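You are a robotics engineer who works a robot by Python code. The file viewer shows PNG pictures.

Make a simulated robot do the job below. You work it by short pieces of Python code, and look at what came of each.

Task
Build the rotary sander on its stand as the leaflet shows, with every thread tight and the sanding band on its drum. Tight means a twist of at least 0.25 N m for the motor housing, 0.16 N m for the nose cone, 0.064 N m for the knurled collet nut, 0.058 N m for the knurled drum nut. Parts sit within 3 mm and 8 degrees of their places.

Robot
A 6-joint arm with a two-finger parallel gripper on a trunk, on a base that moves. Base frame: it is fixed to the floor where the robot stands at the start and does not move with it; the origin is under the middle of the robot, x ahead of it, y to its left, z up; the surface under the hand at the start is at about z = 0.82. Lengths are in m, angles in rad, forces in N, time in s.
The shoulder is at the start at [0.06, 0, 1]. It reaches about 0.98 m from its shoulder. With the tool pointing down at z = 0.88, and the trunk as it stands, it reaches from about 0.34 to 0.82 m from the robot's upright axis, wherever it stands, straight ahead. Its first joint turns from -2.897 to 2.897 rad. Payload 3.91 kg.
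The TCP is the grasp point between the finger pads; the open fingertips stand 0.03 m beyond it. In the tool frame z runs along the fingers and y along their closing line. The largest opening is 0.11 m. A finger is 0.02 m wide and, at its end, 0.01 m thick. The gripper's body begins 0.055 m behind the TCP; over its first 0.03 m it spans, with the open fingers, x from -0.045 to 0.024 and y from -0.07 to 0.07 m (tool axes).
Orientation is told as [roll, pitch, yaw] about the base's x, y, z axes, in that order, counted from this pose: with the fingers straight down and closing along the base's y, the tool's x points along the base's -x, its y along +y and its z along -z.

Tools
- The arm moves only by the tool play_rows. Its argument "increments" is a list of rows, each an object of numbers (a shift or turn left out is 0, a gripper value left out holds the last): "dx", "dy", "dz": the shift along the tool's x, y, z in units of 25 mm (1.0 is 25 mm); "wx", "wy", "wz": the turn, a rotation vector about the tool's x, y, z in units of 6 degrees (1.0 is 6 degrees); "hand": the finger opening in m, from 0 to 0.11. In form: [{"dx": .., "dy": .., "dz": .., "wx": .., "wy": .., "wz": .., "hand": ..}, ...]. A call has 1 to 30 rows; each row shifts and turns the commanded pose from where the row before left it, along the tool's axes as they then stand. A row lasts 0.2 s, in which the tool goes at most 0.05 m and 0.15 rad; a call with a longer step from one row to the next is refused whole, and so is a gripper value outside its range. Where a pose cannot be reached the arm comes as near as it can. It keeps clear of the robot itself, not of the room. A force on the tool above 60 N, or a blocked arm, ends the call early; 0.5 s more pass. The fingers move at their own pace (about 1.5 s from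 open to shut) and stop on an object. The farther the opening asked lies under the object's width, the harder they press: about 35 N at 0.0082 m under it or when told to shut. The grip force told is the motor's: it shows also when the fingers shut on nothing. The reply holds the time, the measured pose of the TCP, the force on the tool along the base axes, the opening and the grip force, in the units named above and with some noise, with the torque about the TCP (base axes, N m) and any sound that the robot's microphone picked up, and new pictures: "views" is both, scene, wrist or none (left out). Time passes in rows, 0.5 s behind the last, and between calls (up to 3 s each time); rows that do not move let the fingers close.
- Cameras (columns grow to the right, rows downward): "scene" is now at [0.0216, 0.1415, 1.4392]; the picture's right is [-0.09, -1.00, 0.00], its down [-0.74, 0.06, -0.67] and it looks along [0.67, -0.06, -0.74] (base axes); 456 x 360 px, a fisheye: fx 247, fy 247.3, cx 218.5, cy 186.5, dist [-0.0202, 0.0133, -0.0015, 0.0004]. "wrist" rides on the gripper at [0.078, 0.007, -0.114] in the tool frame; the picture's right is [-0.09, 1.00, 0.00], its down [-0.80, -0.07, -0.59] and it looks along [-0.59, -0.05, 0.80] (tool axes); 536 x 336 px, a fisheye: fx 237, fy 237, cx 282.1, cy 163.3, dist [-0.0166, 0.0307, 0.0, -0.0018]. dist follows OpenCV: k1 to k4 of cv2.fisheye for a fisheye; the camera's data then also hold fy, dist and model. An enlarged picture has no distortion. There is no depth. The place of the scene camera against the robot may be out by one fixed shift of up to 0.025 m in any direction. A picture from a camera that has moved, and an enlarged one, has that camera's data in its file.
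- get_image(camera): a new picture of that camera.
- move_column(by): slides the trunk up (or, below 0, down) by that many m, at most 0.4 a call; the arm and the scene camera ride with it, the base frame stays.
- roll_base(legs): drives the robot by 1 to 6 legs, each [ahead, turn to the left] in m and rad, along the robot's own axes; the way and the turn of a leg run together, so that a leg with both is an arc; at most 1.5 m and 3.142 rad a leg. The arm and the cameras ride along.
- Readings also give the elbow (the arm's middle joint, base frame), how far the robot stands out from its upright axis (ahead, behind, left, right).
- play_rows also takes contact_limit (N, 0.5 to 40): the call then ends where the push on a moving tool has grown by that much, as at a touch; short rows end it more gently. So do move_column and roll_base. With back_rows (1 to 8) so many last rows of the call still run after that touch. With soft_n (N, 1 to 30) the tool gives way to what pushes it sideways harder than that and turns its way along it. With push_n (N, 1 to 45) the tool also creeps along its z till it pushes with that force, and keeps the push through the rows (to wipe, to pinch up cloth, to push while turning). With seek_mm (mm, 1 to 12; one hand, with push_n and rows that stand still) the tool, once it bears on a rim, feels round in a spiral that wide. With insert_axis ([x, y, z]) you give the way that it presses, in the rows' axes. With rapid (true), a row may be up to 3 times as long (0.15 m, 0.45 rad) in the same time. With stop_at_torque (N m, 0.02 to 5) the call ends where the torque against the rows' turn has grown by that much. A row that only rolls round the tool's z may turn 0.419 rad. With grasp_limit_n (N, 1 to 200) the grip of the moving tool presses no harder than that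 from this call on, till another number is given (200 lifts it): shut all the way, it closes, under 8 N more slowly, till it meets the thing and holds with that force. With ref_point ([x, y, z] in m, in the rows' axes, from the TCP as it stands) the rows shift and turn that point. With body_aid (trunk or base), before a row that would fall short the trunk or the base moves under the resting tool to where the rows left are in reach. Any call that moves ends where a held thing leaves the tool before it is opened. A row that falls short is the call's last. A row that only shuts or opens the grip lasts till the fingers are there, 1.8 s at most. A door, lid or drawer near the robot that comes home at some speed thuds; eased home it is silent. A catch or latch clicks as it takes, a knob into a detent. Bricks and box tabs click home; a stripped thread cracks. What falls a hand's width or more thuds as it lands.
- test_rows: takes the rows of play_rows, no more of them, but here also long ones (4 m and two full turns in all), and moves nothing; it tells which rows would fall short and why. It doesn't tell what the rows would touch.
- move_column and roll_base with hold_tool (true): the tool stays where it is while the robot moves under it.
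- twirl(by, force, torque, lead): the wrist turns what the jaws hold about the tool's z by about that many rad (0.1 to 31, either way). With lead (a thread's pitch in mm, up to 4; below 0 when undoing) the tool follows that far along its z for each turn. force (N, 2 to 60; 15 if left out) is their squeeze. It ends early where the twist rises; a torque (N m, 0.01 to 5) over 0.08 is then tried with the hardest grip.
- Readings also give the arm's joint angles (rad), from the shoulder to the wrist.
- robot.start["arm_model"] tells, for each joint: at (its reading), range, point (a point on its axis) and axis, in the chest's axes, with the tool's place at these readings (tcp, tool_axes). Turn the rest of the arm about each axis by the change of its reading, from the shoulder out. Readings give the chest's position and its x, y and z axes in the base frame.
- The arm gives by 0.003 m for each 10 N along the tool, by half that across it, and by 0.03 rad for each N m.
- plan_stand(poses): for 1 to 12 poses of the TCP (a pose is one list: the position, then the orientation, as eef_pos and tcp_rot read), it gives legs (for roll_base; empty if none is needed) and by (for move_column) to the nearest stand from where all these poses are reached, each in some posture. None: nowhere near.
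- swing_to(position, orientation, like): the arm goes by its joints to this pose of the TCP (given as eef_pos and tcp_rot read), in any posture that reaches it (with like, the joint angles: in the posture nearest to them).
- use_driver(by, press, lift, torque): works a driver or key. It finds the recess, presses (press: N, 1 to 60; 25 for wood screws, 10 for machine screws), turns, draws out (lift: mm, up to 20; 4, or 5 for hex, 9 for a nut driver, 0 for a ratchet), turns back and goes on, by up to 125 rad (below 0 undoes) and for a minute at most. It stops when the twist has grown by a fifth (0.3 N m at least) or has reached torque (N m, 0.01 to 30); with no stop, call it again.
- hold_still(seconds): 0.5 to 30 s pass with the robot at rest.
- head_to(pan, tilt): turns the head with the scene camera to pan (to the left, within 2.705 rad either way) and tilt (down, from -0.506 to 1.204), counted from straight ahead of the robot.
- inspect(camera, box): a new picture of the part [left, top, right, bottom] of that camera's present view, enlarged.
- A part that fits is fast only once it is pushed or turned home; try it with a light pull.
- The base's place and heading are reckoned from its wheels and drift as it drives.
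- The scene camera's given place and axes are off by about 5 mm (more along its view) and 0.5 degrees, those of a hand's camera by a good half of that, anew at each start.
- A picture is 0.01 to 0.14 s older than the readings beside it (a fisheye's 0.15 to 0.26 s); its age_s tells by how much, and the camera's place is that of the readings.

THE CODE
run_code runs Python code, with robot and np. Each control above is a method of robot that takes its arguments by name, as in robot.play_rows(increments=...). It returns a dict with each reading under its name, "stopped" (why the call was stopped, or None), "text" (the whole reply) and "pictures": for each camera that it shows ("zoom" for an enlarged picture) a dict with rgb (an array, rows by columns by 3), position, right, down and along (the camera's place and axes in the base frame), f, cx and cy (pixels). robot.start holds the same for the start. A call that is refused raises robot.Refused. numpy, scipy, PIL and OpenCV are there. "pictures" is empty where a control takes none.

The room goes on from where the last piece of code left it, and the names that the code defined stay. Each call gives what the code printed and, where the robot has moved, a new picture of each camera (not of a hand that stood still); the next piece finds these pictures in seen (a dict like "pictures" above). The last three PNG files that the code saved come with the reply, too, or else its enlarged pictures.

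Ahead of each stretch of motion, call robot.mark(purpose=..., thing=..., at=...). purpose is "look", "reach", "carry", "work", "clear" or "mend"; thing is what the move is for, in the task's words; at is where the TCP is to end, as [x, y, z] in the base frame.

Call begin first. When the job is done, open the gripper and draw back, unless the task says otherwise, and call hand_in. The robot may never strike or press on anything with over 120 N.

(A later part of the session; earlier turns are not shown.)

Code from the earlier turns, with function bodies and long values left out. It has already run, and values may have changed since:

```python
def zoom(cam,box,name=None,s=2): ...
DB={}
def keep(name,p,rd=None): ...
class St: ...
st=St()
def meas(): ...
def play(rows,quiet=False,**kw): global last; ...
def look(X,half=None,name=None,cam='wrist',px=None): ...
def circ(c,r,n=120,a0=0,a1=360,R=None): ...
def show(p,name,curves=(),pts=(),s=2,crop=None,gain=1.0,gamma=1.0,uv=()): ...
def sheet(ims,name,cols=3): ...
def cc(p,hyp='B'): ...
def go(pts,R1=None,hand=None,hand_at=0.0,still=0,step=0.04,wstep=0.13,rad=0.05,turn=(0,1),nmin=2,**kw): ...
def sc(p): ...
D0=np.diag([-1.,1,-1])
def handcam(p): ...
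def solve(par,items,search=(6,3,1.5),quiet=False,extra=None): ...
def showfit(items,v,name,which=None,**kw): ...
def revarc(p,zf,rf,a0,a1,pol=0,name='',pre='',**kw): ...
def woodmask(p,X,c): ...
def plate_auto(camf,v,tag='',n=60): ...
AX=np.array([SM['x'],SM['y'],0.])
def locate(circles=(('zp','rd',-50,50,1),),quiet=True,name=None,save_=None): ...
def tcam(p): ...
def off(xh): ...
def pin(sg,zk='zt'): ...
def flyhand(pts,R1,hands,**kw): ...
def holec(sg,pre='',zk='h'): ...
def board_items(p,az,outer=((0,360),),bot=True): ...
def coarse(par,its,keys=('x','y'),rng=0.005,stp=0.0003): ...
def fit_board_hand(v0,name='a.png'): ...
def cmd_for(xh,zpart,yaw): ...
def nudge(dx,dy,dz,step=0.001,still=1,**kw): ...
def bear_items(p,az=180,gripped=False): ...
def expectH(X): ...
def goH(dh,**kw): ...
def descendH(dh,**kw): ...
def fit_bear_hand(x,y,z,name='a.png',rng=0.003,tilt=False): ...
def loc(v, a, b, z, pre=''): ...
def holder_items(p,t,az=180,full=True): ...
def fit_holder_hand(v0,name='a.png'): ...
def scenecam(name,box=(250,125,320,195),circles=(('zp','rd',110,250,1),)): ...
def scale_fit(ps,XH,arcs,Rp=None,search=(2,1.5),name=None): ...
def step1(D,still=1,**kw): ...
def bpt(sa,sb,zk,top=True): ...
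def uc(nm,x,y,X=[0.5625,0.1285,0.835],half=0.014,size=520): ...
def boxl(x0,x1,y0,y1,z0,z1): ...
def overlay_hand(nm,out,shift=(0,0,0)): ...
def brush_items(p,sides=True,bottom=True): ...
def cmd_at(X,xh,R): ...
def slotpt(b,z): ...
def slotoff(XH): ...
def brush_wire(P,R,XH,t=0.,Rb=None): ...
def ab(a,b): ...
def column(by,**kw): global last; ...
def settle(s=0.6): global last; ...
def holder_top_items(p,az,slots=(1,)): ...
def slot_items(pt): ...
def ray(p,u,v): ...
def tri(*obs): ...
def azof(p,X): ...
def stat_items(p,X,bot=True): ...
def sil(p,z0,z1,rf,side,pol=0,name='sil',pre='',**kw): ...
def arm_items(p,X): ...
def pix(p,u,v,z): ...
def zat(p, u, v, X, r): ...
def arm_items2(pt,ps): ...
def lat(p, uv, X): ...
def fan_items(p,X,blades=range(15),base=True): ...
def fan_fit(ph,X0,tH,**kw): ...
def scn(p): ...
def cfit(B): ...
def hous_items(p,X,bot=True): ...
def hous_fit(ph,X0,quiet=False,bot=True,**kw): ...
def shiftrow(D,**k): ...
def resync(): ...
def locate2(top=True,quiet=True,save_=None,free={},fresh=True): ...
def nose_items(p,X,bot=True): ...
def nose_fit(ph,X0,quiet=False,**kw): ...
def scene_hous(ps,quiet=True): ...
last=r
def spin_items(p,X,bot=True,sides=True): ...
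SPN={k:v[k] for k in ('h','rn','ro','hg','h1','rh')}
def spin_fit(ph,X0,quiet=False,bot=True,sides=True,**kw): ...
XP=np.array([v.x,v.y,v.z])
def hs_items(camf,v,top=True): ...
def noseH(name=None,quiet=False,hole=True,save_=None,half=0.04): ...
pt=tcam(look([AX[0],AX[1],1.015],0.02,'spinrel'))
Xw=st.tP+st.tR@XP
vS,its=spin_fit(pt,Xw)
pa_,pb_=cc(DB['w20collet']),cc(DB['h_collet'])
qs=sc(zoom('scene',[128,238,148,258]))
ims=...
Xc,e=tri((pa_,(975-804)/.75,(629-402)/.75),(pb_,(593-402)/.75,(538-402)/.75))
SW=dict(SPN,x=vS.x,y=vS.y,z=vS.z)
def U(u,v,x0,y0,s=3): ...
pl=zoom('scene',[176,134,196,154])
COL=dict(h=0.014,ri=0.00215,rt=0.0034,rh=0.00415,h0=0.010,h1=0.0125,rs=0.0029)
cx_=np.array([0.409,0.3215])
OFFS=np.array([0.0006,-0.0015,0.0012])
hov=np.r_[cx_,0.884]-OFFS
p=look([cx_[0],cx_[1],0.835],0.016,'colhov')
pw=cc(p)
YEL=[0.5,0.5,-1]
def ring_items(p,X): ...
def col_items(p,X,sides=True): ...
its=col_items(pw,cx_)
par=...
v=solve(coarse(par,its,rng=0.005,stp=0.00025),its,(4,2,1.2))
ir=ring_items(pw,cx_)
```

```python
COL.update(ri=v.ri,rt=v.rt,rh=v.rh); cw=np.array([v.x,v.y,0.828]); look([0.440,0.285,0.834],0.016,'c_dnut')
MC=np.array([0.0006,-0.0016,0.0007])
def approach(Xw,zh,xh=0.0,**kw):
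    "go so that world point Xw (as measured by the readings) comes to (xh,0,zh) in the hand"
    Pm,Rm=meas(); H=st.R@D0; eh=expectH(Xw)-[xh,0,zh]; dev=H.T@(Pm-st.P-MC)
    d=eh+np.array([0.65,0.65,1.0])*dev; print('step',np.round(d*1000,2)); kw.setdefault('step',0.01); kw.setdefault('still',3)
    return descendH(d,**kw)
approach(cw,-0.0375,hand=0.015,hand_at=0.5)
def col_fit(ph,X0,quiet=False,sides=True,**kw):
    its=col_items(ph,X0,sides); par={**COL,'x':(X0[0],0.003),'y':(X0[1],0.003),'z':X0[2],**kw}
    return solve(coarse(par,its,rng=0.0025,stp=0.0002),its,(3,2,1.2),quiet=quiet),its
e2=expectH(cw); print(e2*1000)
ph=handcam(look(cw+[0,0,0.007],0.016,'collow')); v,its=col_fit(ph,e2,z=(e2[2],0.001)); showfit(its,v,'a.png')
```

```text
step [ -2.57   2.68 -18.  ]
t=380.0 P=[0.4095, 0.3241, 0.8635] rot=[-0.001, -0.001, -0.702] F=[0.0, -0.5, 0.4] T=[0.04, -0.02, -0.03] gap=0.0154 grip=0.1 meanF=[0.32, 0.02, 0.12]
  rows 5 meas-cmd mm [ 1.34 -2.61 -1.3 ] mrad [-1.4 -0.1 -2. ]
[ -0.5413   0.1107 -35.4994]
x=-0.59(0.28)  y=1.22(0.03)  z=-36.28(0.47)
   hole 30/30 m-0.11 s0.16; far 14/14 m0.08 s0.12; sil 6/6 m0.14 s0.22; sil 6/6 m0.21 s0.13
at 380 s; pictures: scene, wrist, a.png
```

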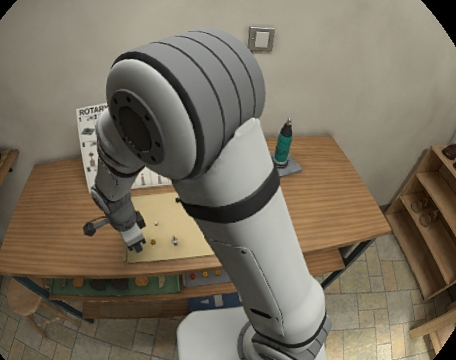

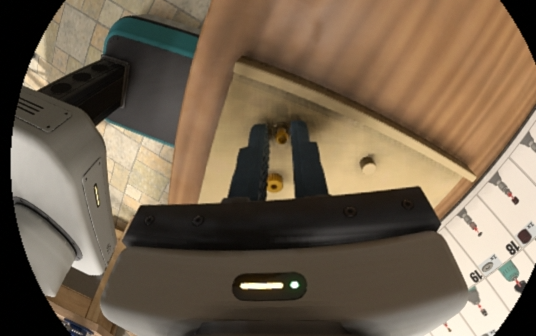

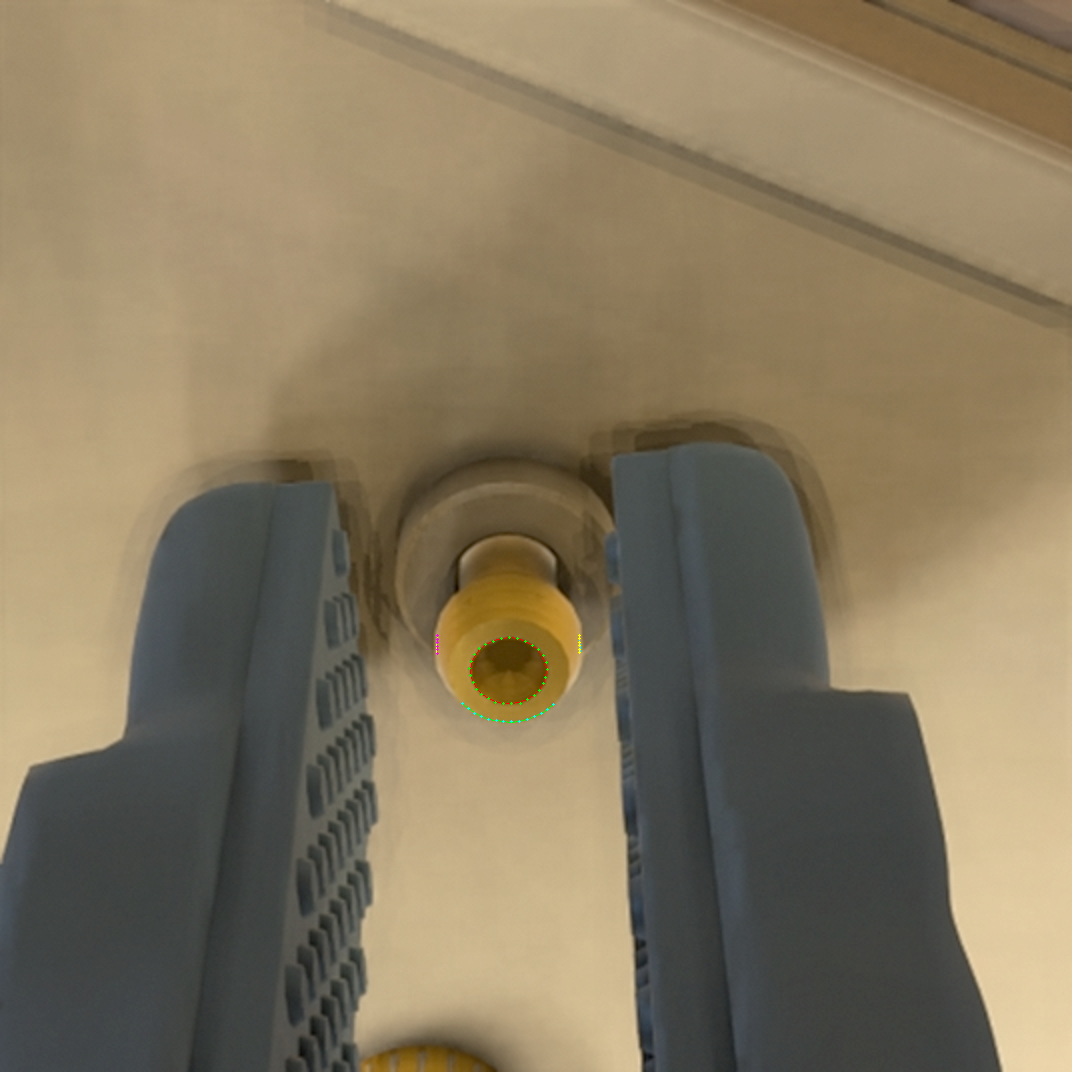

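```python
step1((st.R@D0)@np.array([-0.0002,0.0010,0.0008]),still=3)
e2=expectH(cw); print(e2*1000)
ph=handcam(look(cw+[0,0,0.007],0.016,'collow')); v,its=col_fit(ph,[v.x,0.0002,e2[2]],z=(e2[2],0.001))
if abs(v.y)<0.0007:
    r=play([{'hand':0.004}]+[{'dx':0.0}]*3,grasp_limit_n=7)
    ph=handcam(look(cw+[0,0,0.007],0.016,'colhold')); v2,its=col_fit(ph,[v.x,0.0,v.z],sides=False)
showfit(its,v2 if abs(v.y)<0.0007 else v,'a.png')
```

```text
t=380.9 P=[0.4089, 0.3246, 0.8655] rot=[0.001, -0.001, -0.702] F=[-0.6, -0.6, -0.1] T=[0.02, -0.01, 0.0] gap=0.0154 grip=0.0 meanF=[-0.26, 0.28, -0.15]
  rows 4 meas-cmd mm [ 0.25 -3.   -0.1 ] mrad [ 0.1 -1.4 -2. ]
[  0.2377   0.0434 -37.5003]
x=-0.24(0.29)  y=0.64(0.03)  z=-36.91(0.48)
   hole 30/30 m-0.15 s0.13; far 14/14 m-0.01 s0.12; sil 6/6 m0.29 s0.29; sil 6/6 m0.13 s0.24
t=382.5 P=[0.4088, 0.3242, 0.8671] rot=[0.001, -0.001, -0.702] F=[-0.1, 0.4, 0.4] T=[0.01, 0.01, -0.05] gap=0.0074 grip=24.5 meanF=[0.07, -0.26, 0.35]
x=-0.49(0.02)  y=0.00(0.02)
   hole 29/30 m-0.03 s0.26; far 14/14 m0.13 s0.14
at 383 s; pictures: scene, wrist, a.png
```

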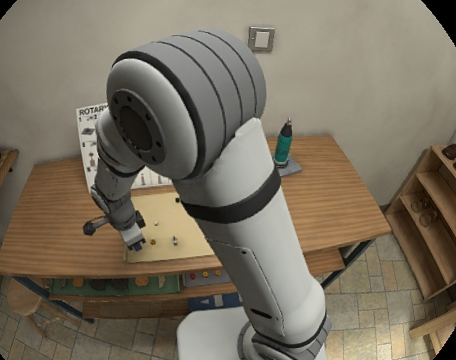

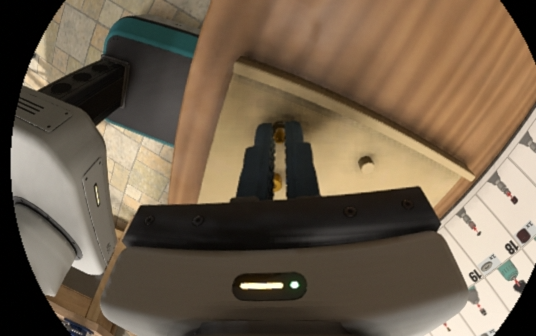

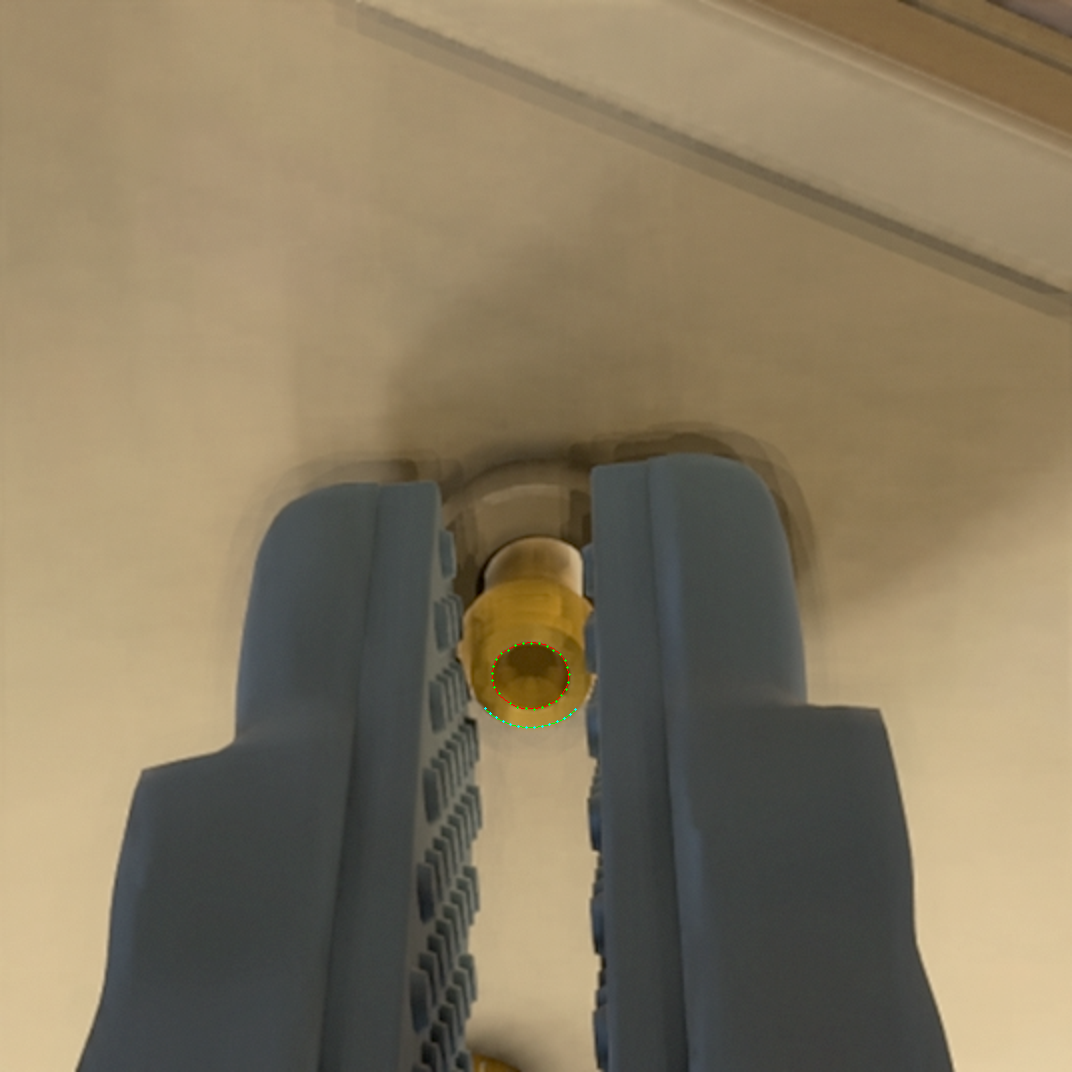

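```python
XC=np.array([v2.x,v2.y,-0.0371])
OFFS=np.array([0.0007,-0.0018,0.0005])
tgt=cmd_at([SW['x'],SW['y']+0.0002,1.0335],XC,st.R)
robot.mark(purpose='carry',thing='collet',at=[float(x) for x in tgt-[0,0,0.014]])
go([st.P+[0,0,0.09],tgt+[-0.12,0.095,0.012],tgt],still=4,rad=0.05,step=0.045)
vn=noseH(hole=False); off(XC)
p=look(st.tP+st.tR@(XC+[0,0,0.0]),0.016,'colhov2'); ph=handcam(p); v3,its=col_fit(ph,XC,sides=False); showfit(its,v3,'a.png')
ps=scenecam('s_c1',(250,104,326,180)); ps2=scene_hous(ps); Xw=st.tP+st.tR@XC
show(ps2,'b.png',curves=[circ(Xw,0.0029),circ(Xw+[0,0,0.01],0.0029),circ([SW['x'],SW['y'],SW['z']+0.021],0.005)],s=10,crop=(185,70,275,160))
```

```text
t=387.0 P=[0.8563, -0.0343, 1.0669] rot=[-0.001, -0.001, -0.702] F=[-0.7, -0.4, 0.2] T=[0.02, 0.0, -0.03] gap=0.0074 grip=24.8 meanF=[0.02, -0.25, 0.11]
  rows 22 meas-cmd mm [ 1.13  0.83 -3.2 ] mrad [-1.4 -0.1 -2. ]
true [ 857.46  -36.04 1067.91] -cmd [ 2.29 -0.91 -2.19] [2.5 0.5 1.3] -meas [ 1.16 -1.74  1.01] [3.9 0.6 3.3] -A [0.16 0.28 2.02] [0.7 0.3 1.7] n 239
ro=20.53(0.03)  x=0.26(0.07)  y=-1.22(0.02)  z=-100.41(0.19)
   top 40/40 m-0.00 s0.17; bot 42/42 m0.02 s0.18
by nose: true [ 856.38  -35.13 1067.91] -cmd [ 1.21  0.   -2.19]
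  part - axis: 0.21 1.51  z 1030.81
x=-0.35(0.02)  y=-0.04(0.02)
   hole 28/30 m-0.01 s0.37; far 14/14 m0.20 s0.10
at 387 s; pictures: scene, wrist, a.png, b.png
```

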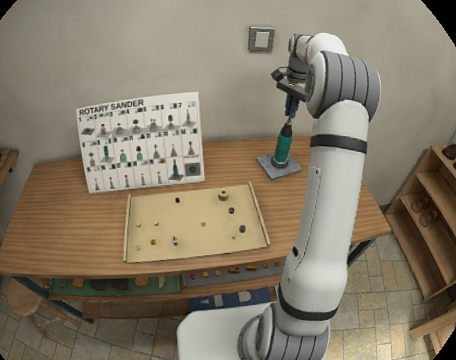

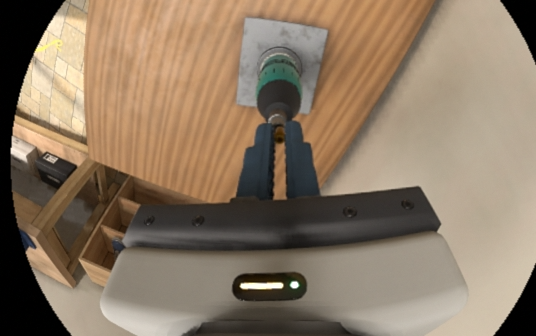

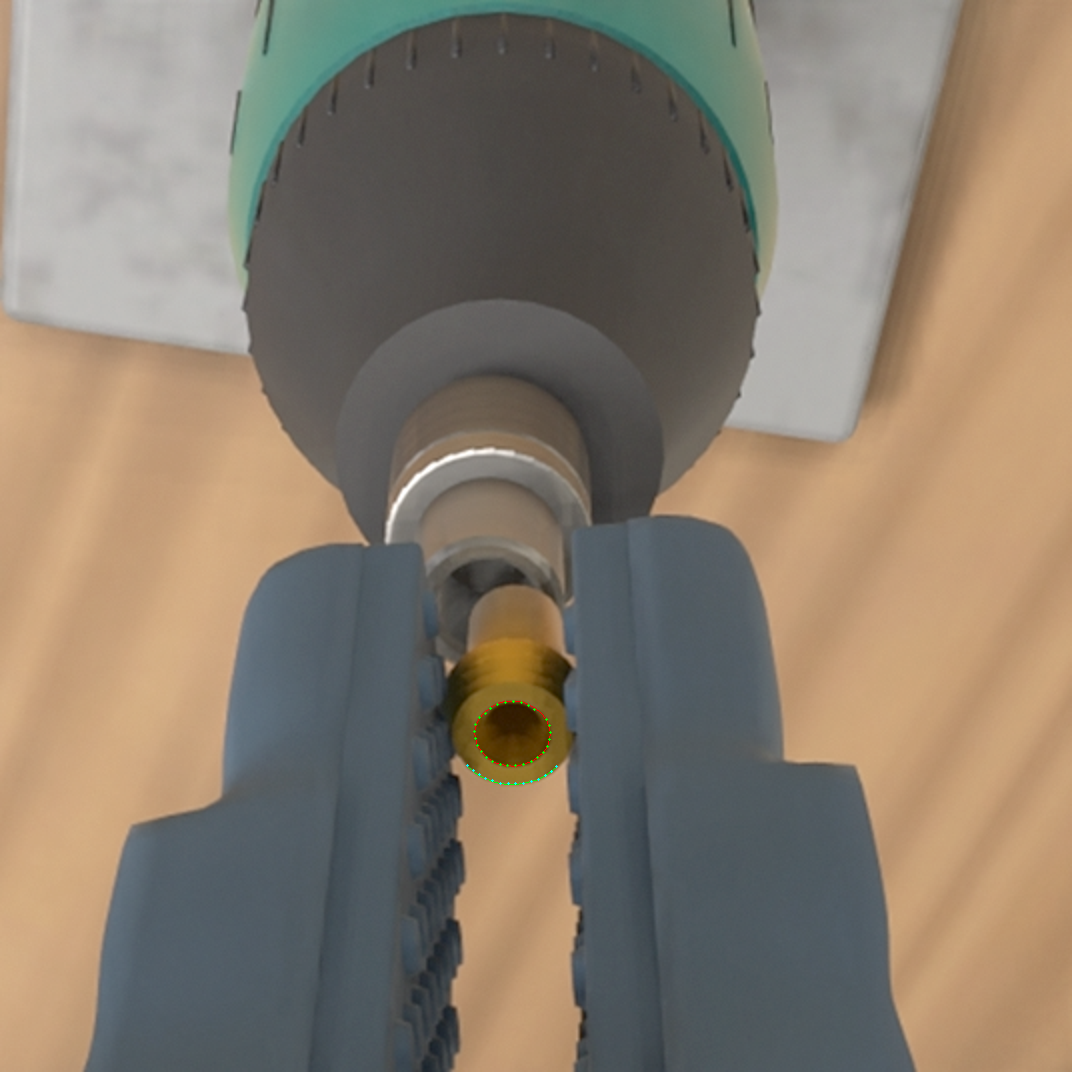

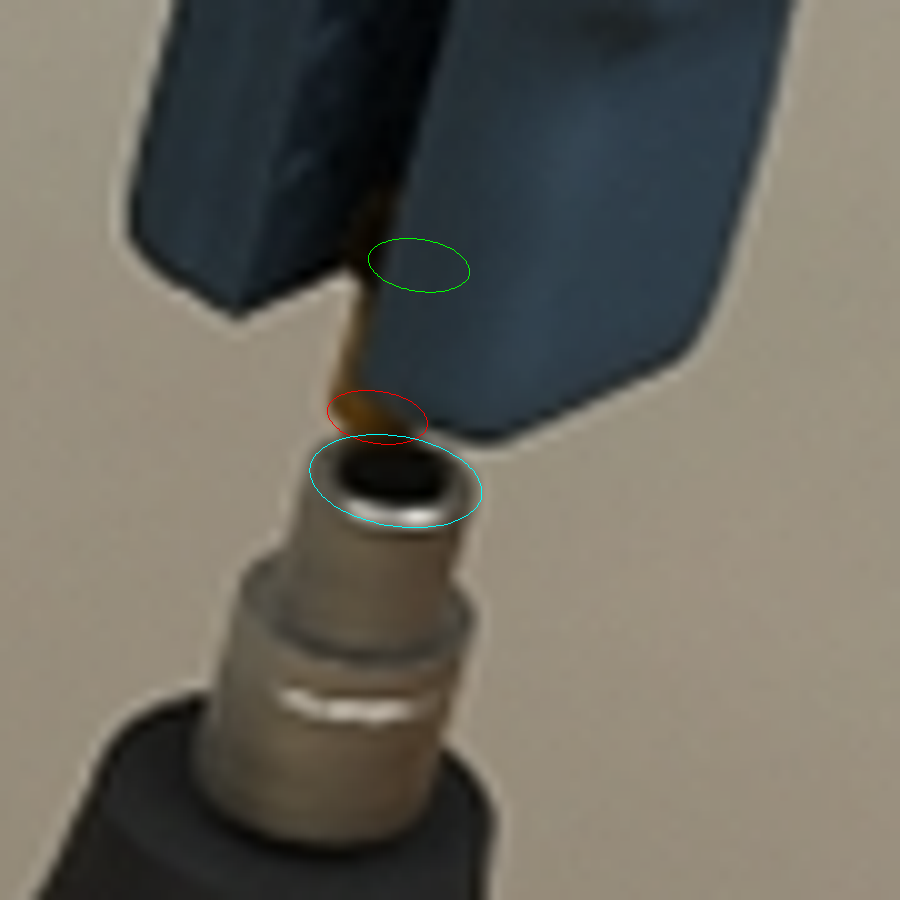

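```python
def spinH(p,quiet=False,save_=None):
    "spindle in the located frame from a wrist picture (sideways) and the scene (sideways)"
    pt=tcam(p); a=azof(pt,AX); k=dict(gamma=0.8,minG=0.3)
    its=[revarc(pt,0.0,'ro',a-50,a+50,-1,'bot',n=20,**k),revarc(pt,'h1','rn',a-60,a+60,0,'neck',n=20,**k)]+[sil(pt,0.002,0.008,'ro',s,-1,n=10,**k) for s in(-1,1)]
    v=solve({**SW,'x':(SW['x'],0.001),'y':(SW['y'],0.001),'z':(SW['z'],0.0002)},its,(4,2,1.2),quiet=quiet)
    if save_: showfit(its,v,save_)
    return v
w=spinH(DB['colhov2']); print((np.array([w.x,w.y])-AX[:2])*1000)
nudge(-0.0003,-0.0004,-0.0035,step=0.0015,still=4)
vn=noseH(hole=False); XC=np.array([v3.x,v3.y,XC[2]]); off(XC)
p=look(st.tP+st.tR@XC,0.016,'colhov3'); w=spinH(p,save_='a.png'); Xw=st.tP+st.tR@XC; print('collet-spindle',(Xw[:2]-[w.x,w.y])*1000)
ps=scenecam('s_c2',(250,104,326,180)); ps2=scene_hous(ps)
show(ps2,'b.png',curves=[circ(Xw,0.0029),circ(Xw+[0,0,0.01],0.0029),circ([w.x,w.y,w.z+0.021],0.005)],s=10,crop=(185,70,275,160))
```

```text
x=857.43(0.22)  y=-38.74(0.23)  z=1000.03(0.71)
   bot 20/20 m0.14 s0.31; neck 16/20 m-0.16 s0.45; sil 10/10 m-0.28 s0.40; sil 3/10 m0.08 s0.62
[ 1.6252 -2.3592]
t=388.7 P=[0.856, -0.0364, 1.065] rot=[-0.001, -0.001, -0.702] F=[1.1, -1.0, 0.6] T=[0.02, 0.04, -0.02] gap=0.0074 grip=24.6 meanF=[0.13, -0.07, -0.03]
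  rows 8 meas-cmd mm [ 1.13 -0.87 -1.6 ] mrad [-1.4 -0.1 -2. ]
true [ 856.42  -37.05 1065.3 ] -cmd [ 1.55 -1.52 -1.3 ] [2.4 0.6 1.1] -meas [ 0.42 -0.65  0.3 ] [3.8 0.7 3.1] -A [ 0.61 -0.37  0.62] [1.3 1.3 1.2] n 236
ro=20.55(0.03)  x=0.41(0.08)  y=0.28(0.02)  z=-97.77(0.20)
   top 40/40 m-0.01 s0.19; bot 42/42 m0.01 s0.22
by nose: true [ 855.3   -36.19 1065.27] -cmd [ 0.43 -0.65 -1.33]
  part - axis: -0.80 0.34  z 1028.17
x=857.14(0.19)  y=-38.34(0.20)  z=1000.97(0.61)
   bot 19/20 m0.18 s0.30; neck 16/20 m-0.14 s0.44; sil 10/10 m-0.33 s0.19; sil 4/10 m0.15 s0.40
collet-spindle [-2.1273  2.2995]
at 389 s; pictures: scene, wrist, a.png, b.png
```

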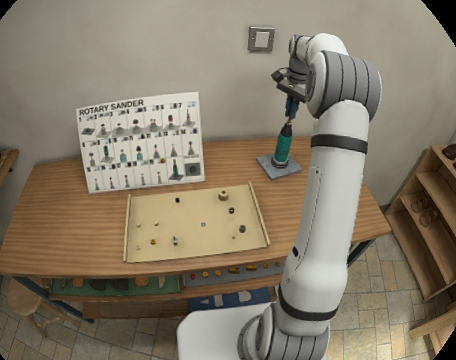

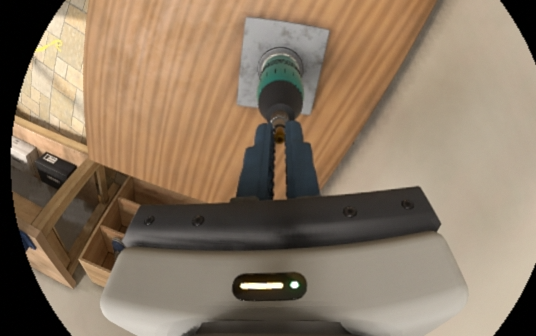

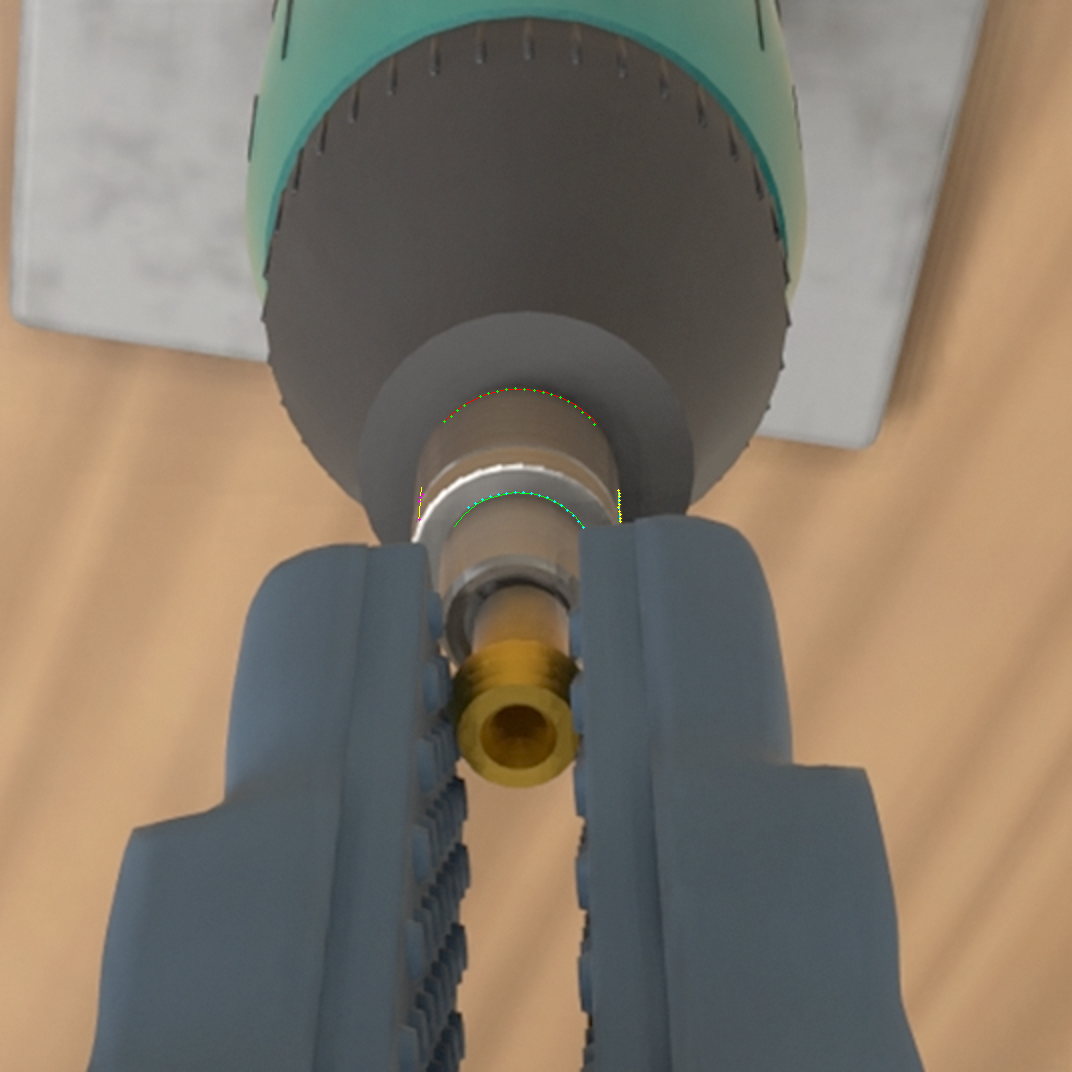

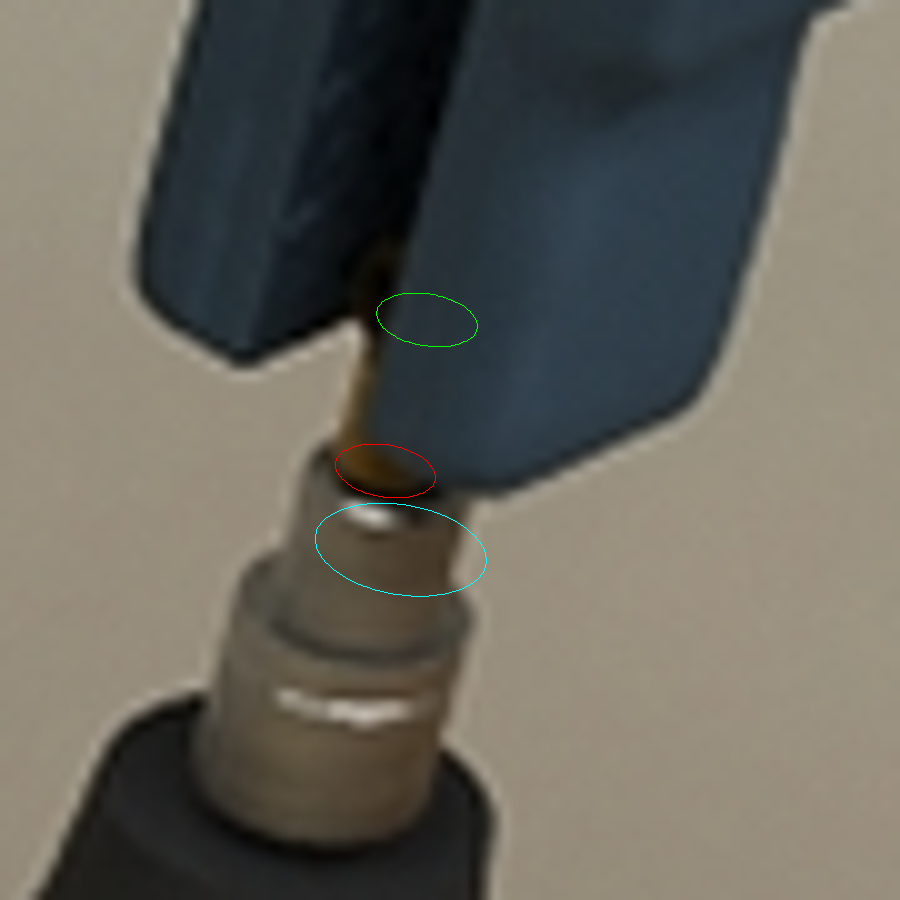

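```python
def spinH(p,quiet=False,save_=None):
    pt=tcam(p); a=azof(pt,AX); k=dict(gamma=0.8,minG=0.3)
    its=[revarc(pt,0.0,'ro',a-50,a+50,-1,'bot',n=20,**k),revarc(pt,'h1','rn',a-60,a+60,0,'neck',n=20,**k)]+[sil(pt,0.002,0.008,'ro',s,-1,n=10,**k) for s in(-1,1)]
    v=solve({**SW,'x':(SW['x'],0.001),'y':(SW['y'],0.001)},its,(4,2,1.2),quiet=quiet)
    if save_: showfit(its,v,save_)
    return v
w=spinH(p); print('collet-spindle',(Xw[:2]-[w.x,w.y])*1000)
nudge(0.0001,-0.0002,-0.0075,step=0.0015,still=4)
vn=noseH(hole=False); off(XC)
p=look(st.tP+st.tR@XC,0.016,'colin'); ph=handcam(p); v3,its=col_fit(ph,XC,sides=False); showfit(its,v3,'a.png')
ps=scenecam('s_c3',(250,104,326,180)); show(ps,'b.png',s=10,crop=(185,70,275,160))
```

```text
x=855.40(0.03)  y=-36.84(0.02)
   bot 15/20 m0.11 s0.28; neck 3/20 m-0.83 s0.11; sil 10/10 m-0.45 s0.20; sil 9/10 m-0.23 s0.21
collet-spindle [-0.3934  0.7999]
t=391.4 P=[0.8555, -0.0369, 1.0592] rot=[-0.001, -0.001, -0.702] F=[0.7, -0.1, 0.0] T=[0.01, 0.0, -0.06] gap=0.0074 grip=24.0 meanF=[0.03, 0.16, 0.02]
  rows 13 meas-cmd mm [ 0.53 -1.17  0.1 ] mrad [-1.4 -0.1 -2. ]
true [ 856.76  -38.31 1059.2 ] -cmd [ 1.8  -2.57  0.1 ] [2.1 1.5 1.1] -meas [ 1.26 -1.41 -0.  ] [3.5 1.6 3.1] -A [ 1.06 -0.47  1.39] [1.1 0.6 2. ] n 239
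ro=20.52(0.03)  x=-0.57(0.08)  y=1.18(0.02)  z=-91.67(0.20)
   top 40/40 m-0.02 s0.19; bot 42/42 m-0.03 s0.22
by nose: true [ 855.47  -37.51 1059.17] -cmd [ 0.5  -1.78  0.07]
  part - axis: -0.63 -0.99  z 1022.07
x=-0.36(0.02)  y=-0.03(0.02)
   hole 28/30 m-0.07 s0.33; far 14/14 m0.21 s0.11
at 391 s; pictures: scene, wrist, a.png, b.png
```

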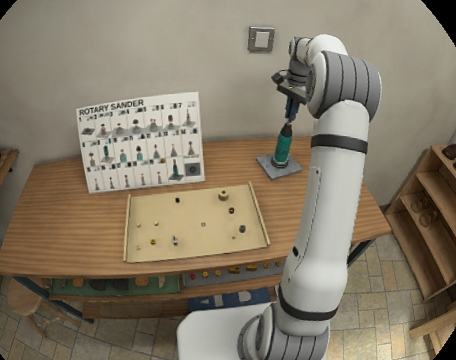

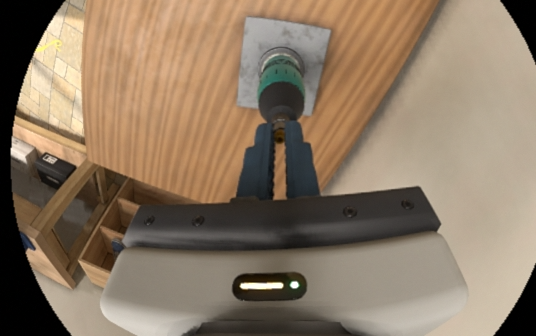

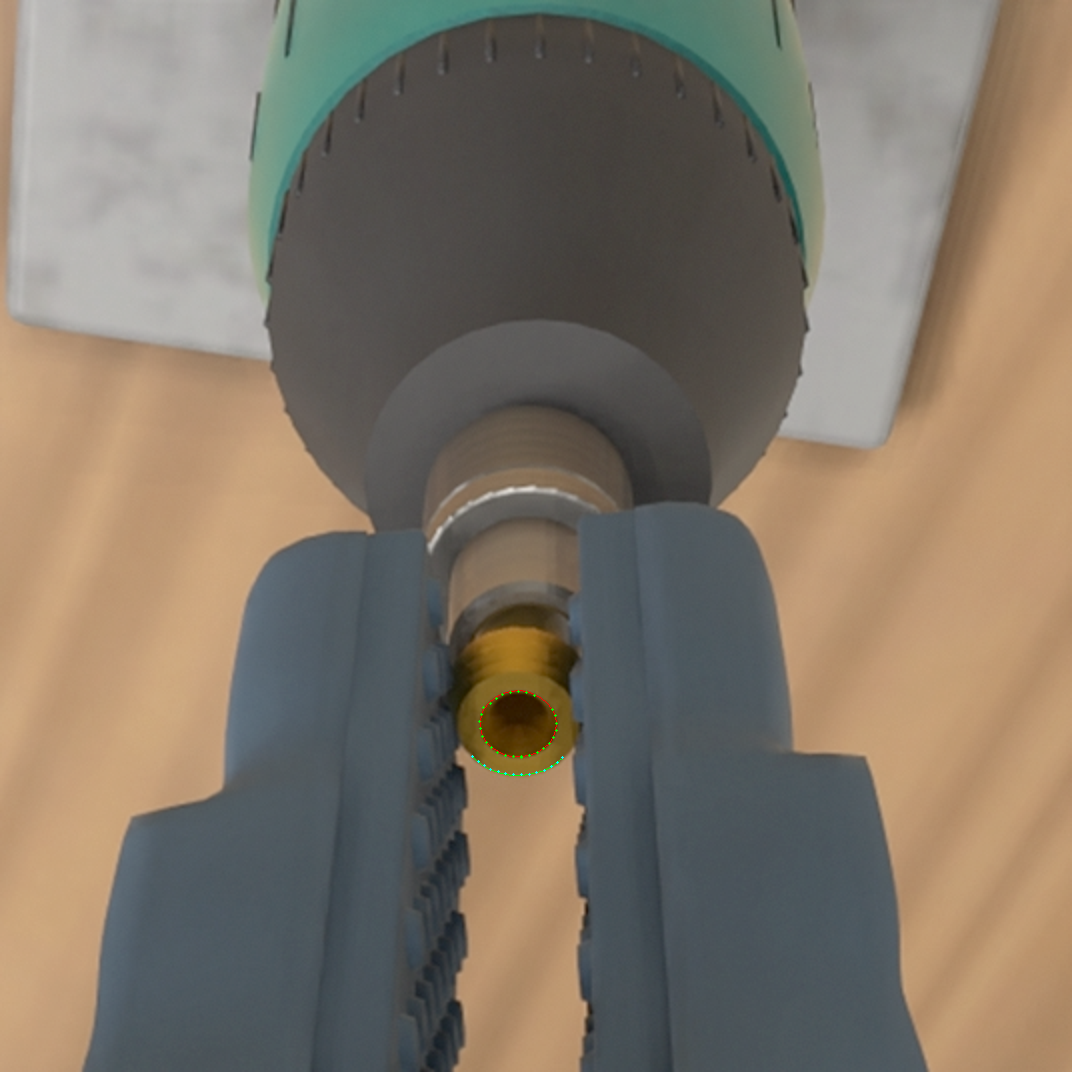

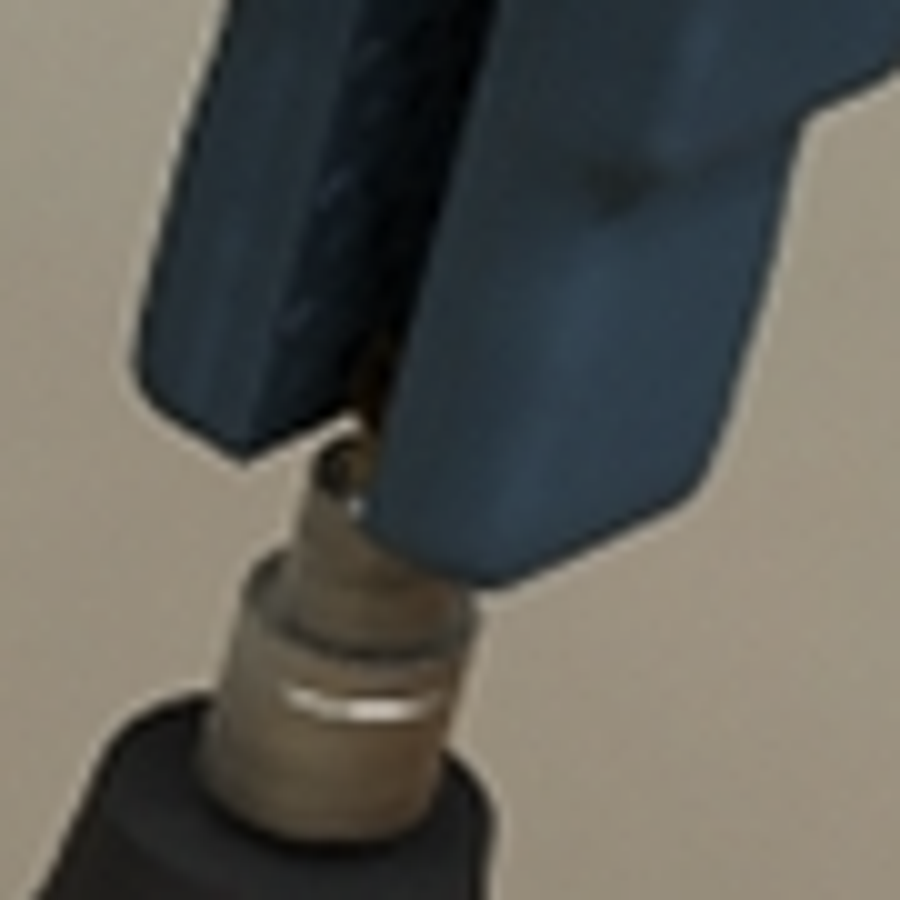

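```python
robot.mark(purpose='clear',thing='collet',at=[float(x) for x in st.P+[0,0,0.03]])
r=play([{'hand':0.020}]+[{'dx':0.0}]*3)
vn=noseH(hole=False)
p=look([AX[0],AX[1],1.025],0.016,'colrel'); pt=tcam(p)
v,its=col_fit(pt,[SW['x'],SW['y'],1.0172],x=(SW['x'],0.0005),y=(SW['y'],0.0005)); showfit(its,v,'a.png')
ps=scenecam('s_c4',(250,104,326,180)); show(ps,'b.png',s=10,crop=(185,70,275,160))
pa_,pb_,pc_=cc(DB['f_cnut']),cc(DB['w3colletnut']),cc(DB['w5colletnut'])
qs=sc(zoom('scene',[232,220,252,240])); keep('s_cn',qs)
sheet([show(q_,None,s=1,gamma=0.7) for q_ in (pa_,pb_,pc_,qs)],'c.png',2)
```

```text
t=392.6 P=[0.8552, -0.037, 1.0593] rot=[-0.001, -0.001, -0.702] F=[0.1, 0.3, -0.3] T=[-0.01, -0.02, 0.0] gap=0.0205 grip=0.0 meanF=[0.25, -0.13, 0.12]
true [ 856.27  -38.4  1059.28] -cmd [ 1.3  -2.67  0.18] [2.  1.3 1.1] -meas [ 1.07 -1.4  -0.02] [3.4 1.4 3.1] -A [ 1.   -0.45  1.39] [1.1 0.2 2. ] n 235
ro=20.54(0.03)  x=-0.30(0.09)  y=1.54(0.02)  z=-91.73(0.22)
   top 40/40 m-0.02 s0.19; bot 42/42 m0.01 s0.21
by nose: true [ 855.03  -37.62 1059.23] -cmd [ 0.07 -1.88  0.13]
x=855.98(0.02)  y=-36.90(0.02)
   hole 30/30 m-0.10 s0.30; far 14/14 m0.02 s0.16; sil 5/6 m0.67 s0.29; sil 6/6 m-0.39 s0.09
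at 393 s; pictures: scene, wrist, a.png, b.png, c.png
```

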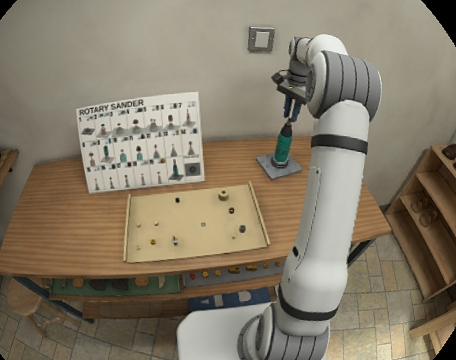

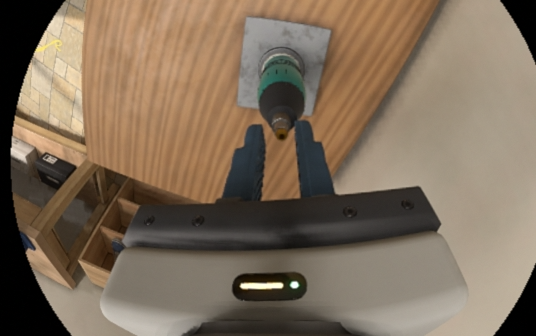

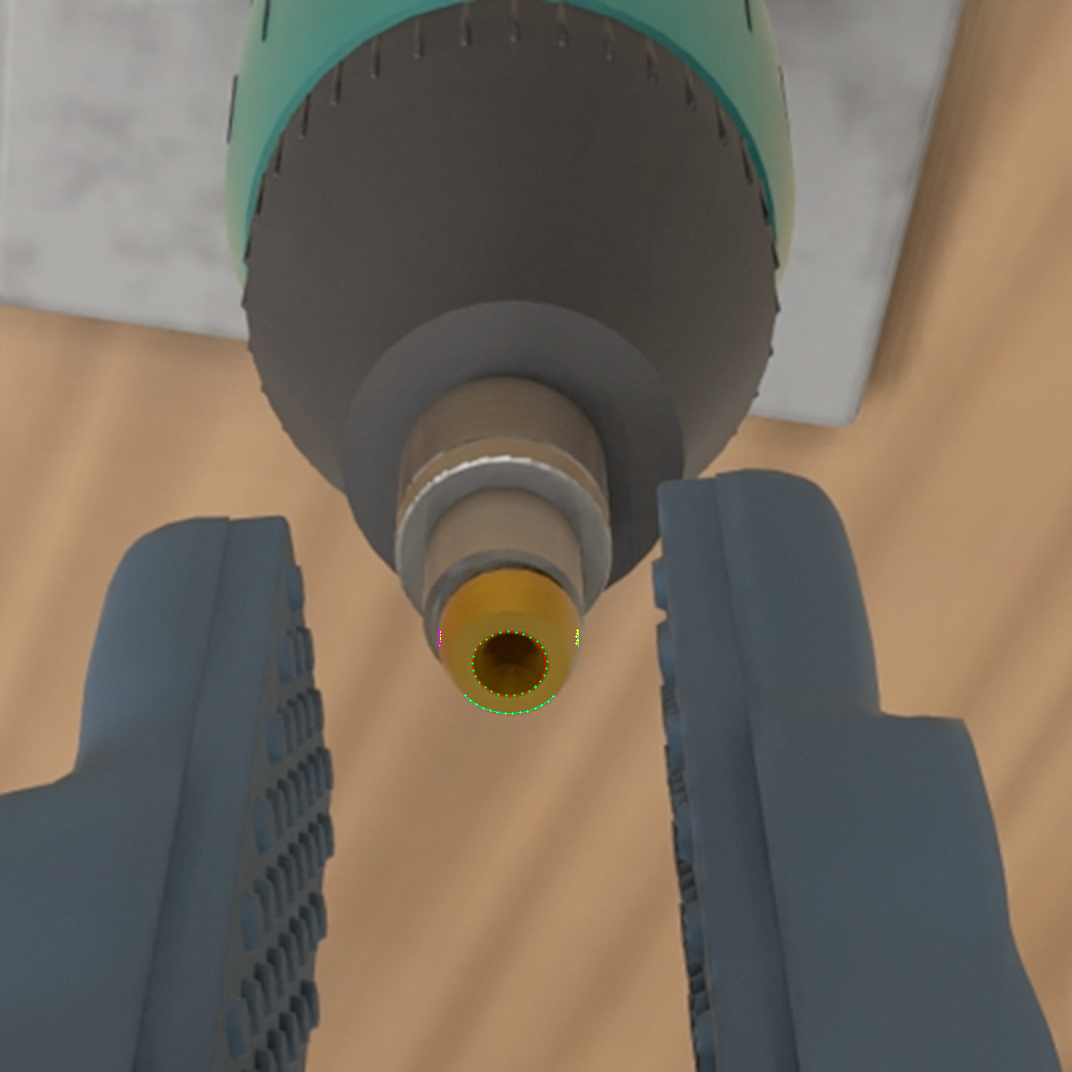

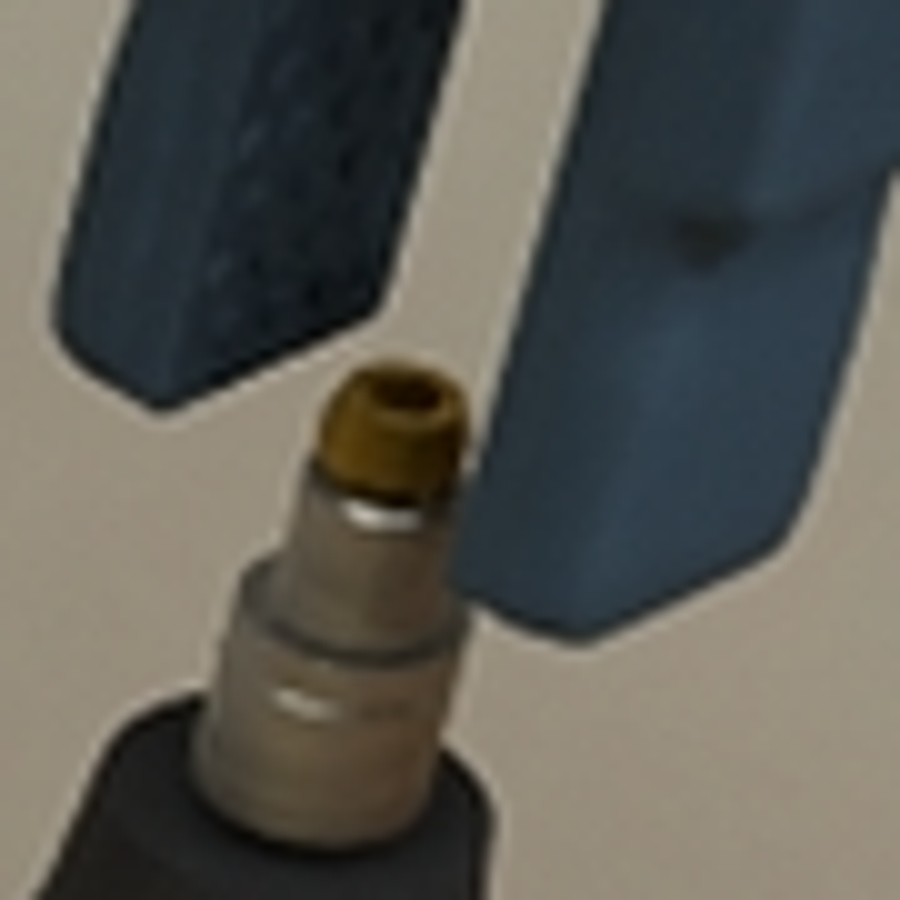

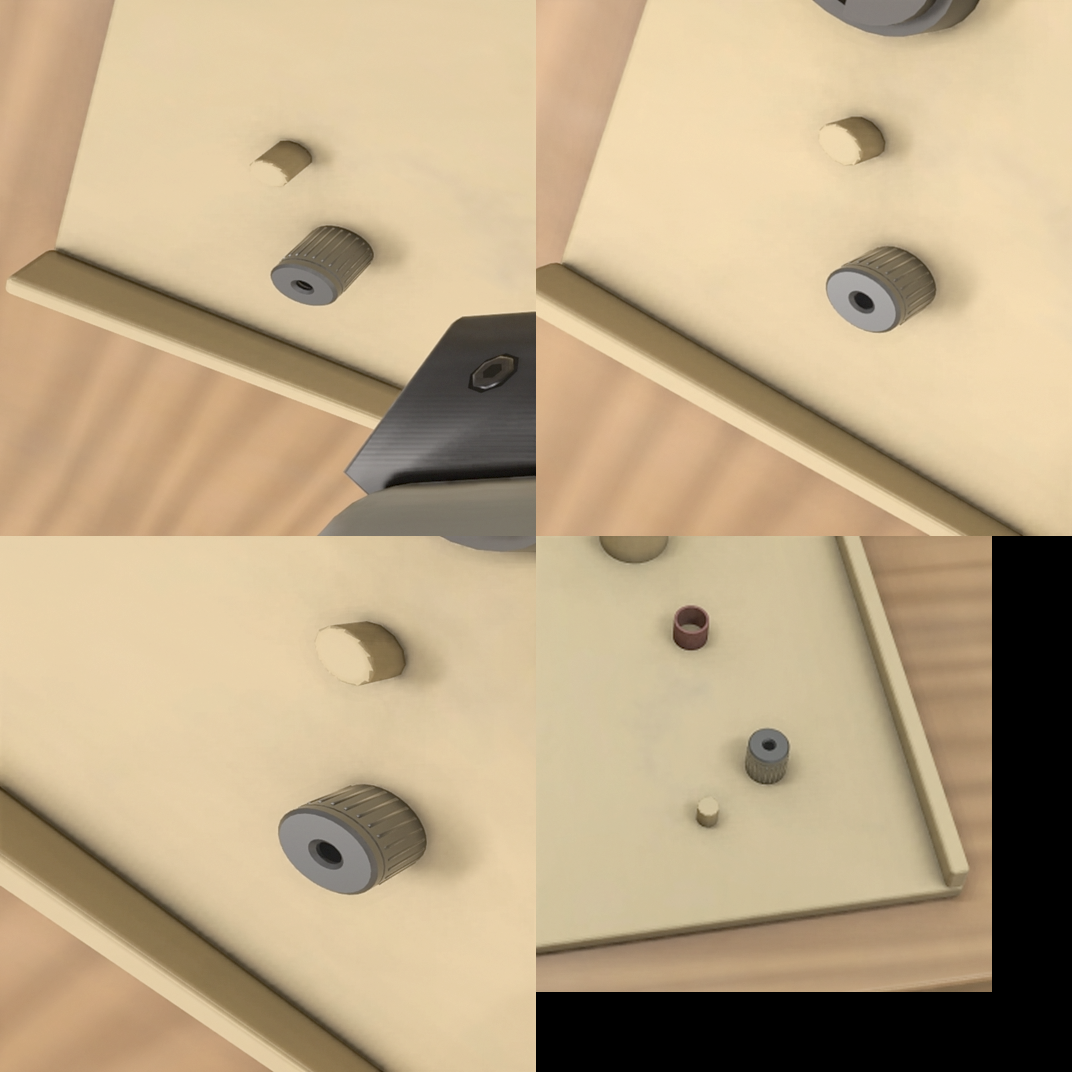

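```python
CW=dict(COL,x=v.x,y=v.y,z=v.z)
Xk,e=tri((pa_,304,285),(pb_,861-536,301),(pc_,326,852-536)); print(Xk,e)
def nut_items(p,X,bot=True,far=True):
    a=azof(p,X); k=dict(gamma=0.7,minG=0.3); kb=dict(ch=[-0.5,-0.2,1],minG=0.4)
    its=[revarc(p,'h','ri',0,360,0,'hole',n=30,**k),revarc(p,'h','rt',a-70,a+70,-1,'top',n=24,**kb)]
    if far: its+=[revarc(p,'h','rt',a+125,a+235,0,'far',n=18,**k)]
    if bot: its+=[revarc(p,0.0,'ro',a-55,a+55,0,'bot',n=20,**k)]
    return its
for q_,uv in ((pb_,(861-536,301)),(pc_,(326,852-536))):
    c=pix(q_,2*uv[0],2*uv[1],Xk[2]); its=nut_items(q_,c)
    vk=solve(dict(x=(c[0],0.002),y=(c[1],0.002),z=0.828,h=(Xk[2]-0.828,0.002),ri=(0.0027,0.0003),rt=(0.0071,0.0005),ro=(0.008,0.0004)),its,(6,3,1.5))
showfit(its,vk,'a.png',crop=(250,220,460,390),s=5)
```

```text
[0.5432 0.0476 0.8431] [array([-0.9, -0.6]), array([ 0.8, -0.4]), array([-0.2,  1.7])]
x=543.31(0.03)  y=48.91(0.27)  h=17.14(0.31)  ri=2.92(0.03)  rt=7.80(0.03)  ro=8.46(0.23)
   hole 30/30 m0.04 s0.15; top 24/24 m0.05 s0.10; far 18/18 m-0.06 s0.43; bot 20/20 m-0.01 s0.16
x=542.89(0.05)  y=49.16(0.20)  h=16.96(0.22)  ri=2.95(0.02)  rt=7.74(0.03)  ro=8.48(0.18)
   hole 30/30 m-0.02 s0.23; top 24/24 m-0.05 s0.10; far 17/18 m0.10 s0.45; bot 20/20 m0.00 s0.15
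at 393 s; pictures: a.png
```

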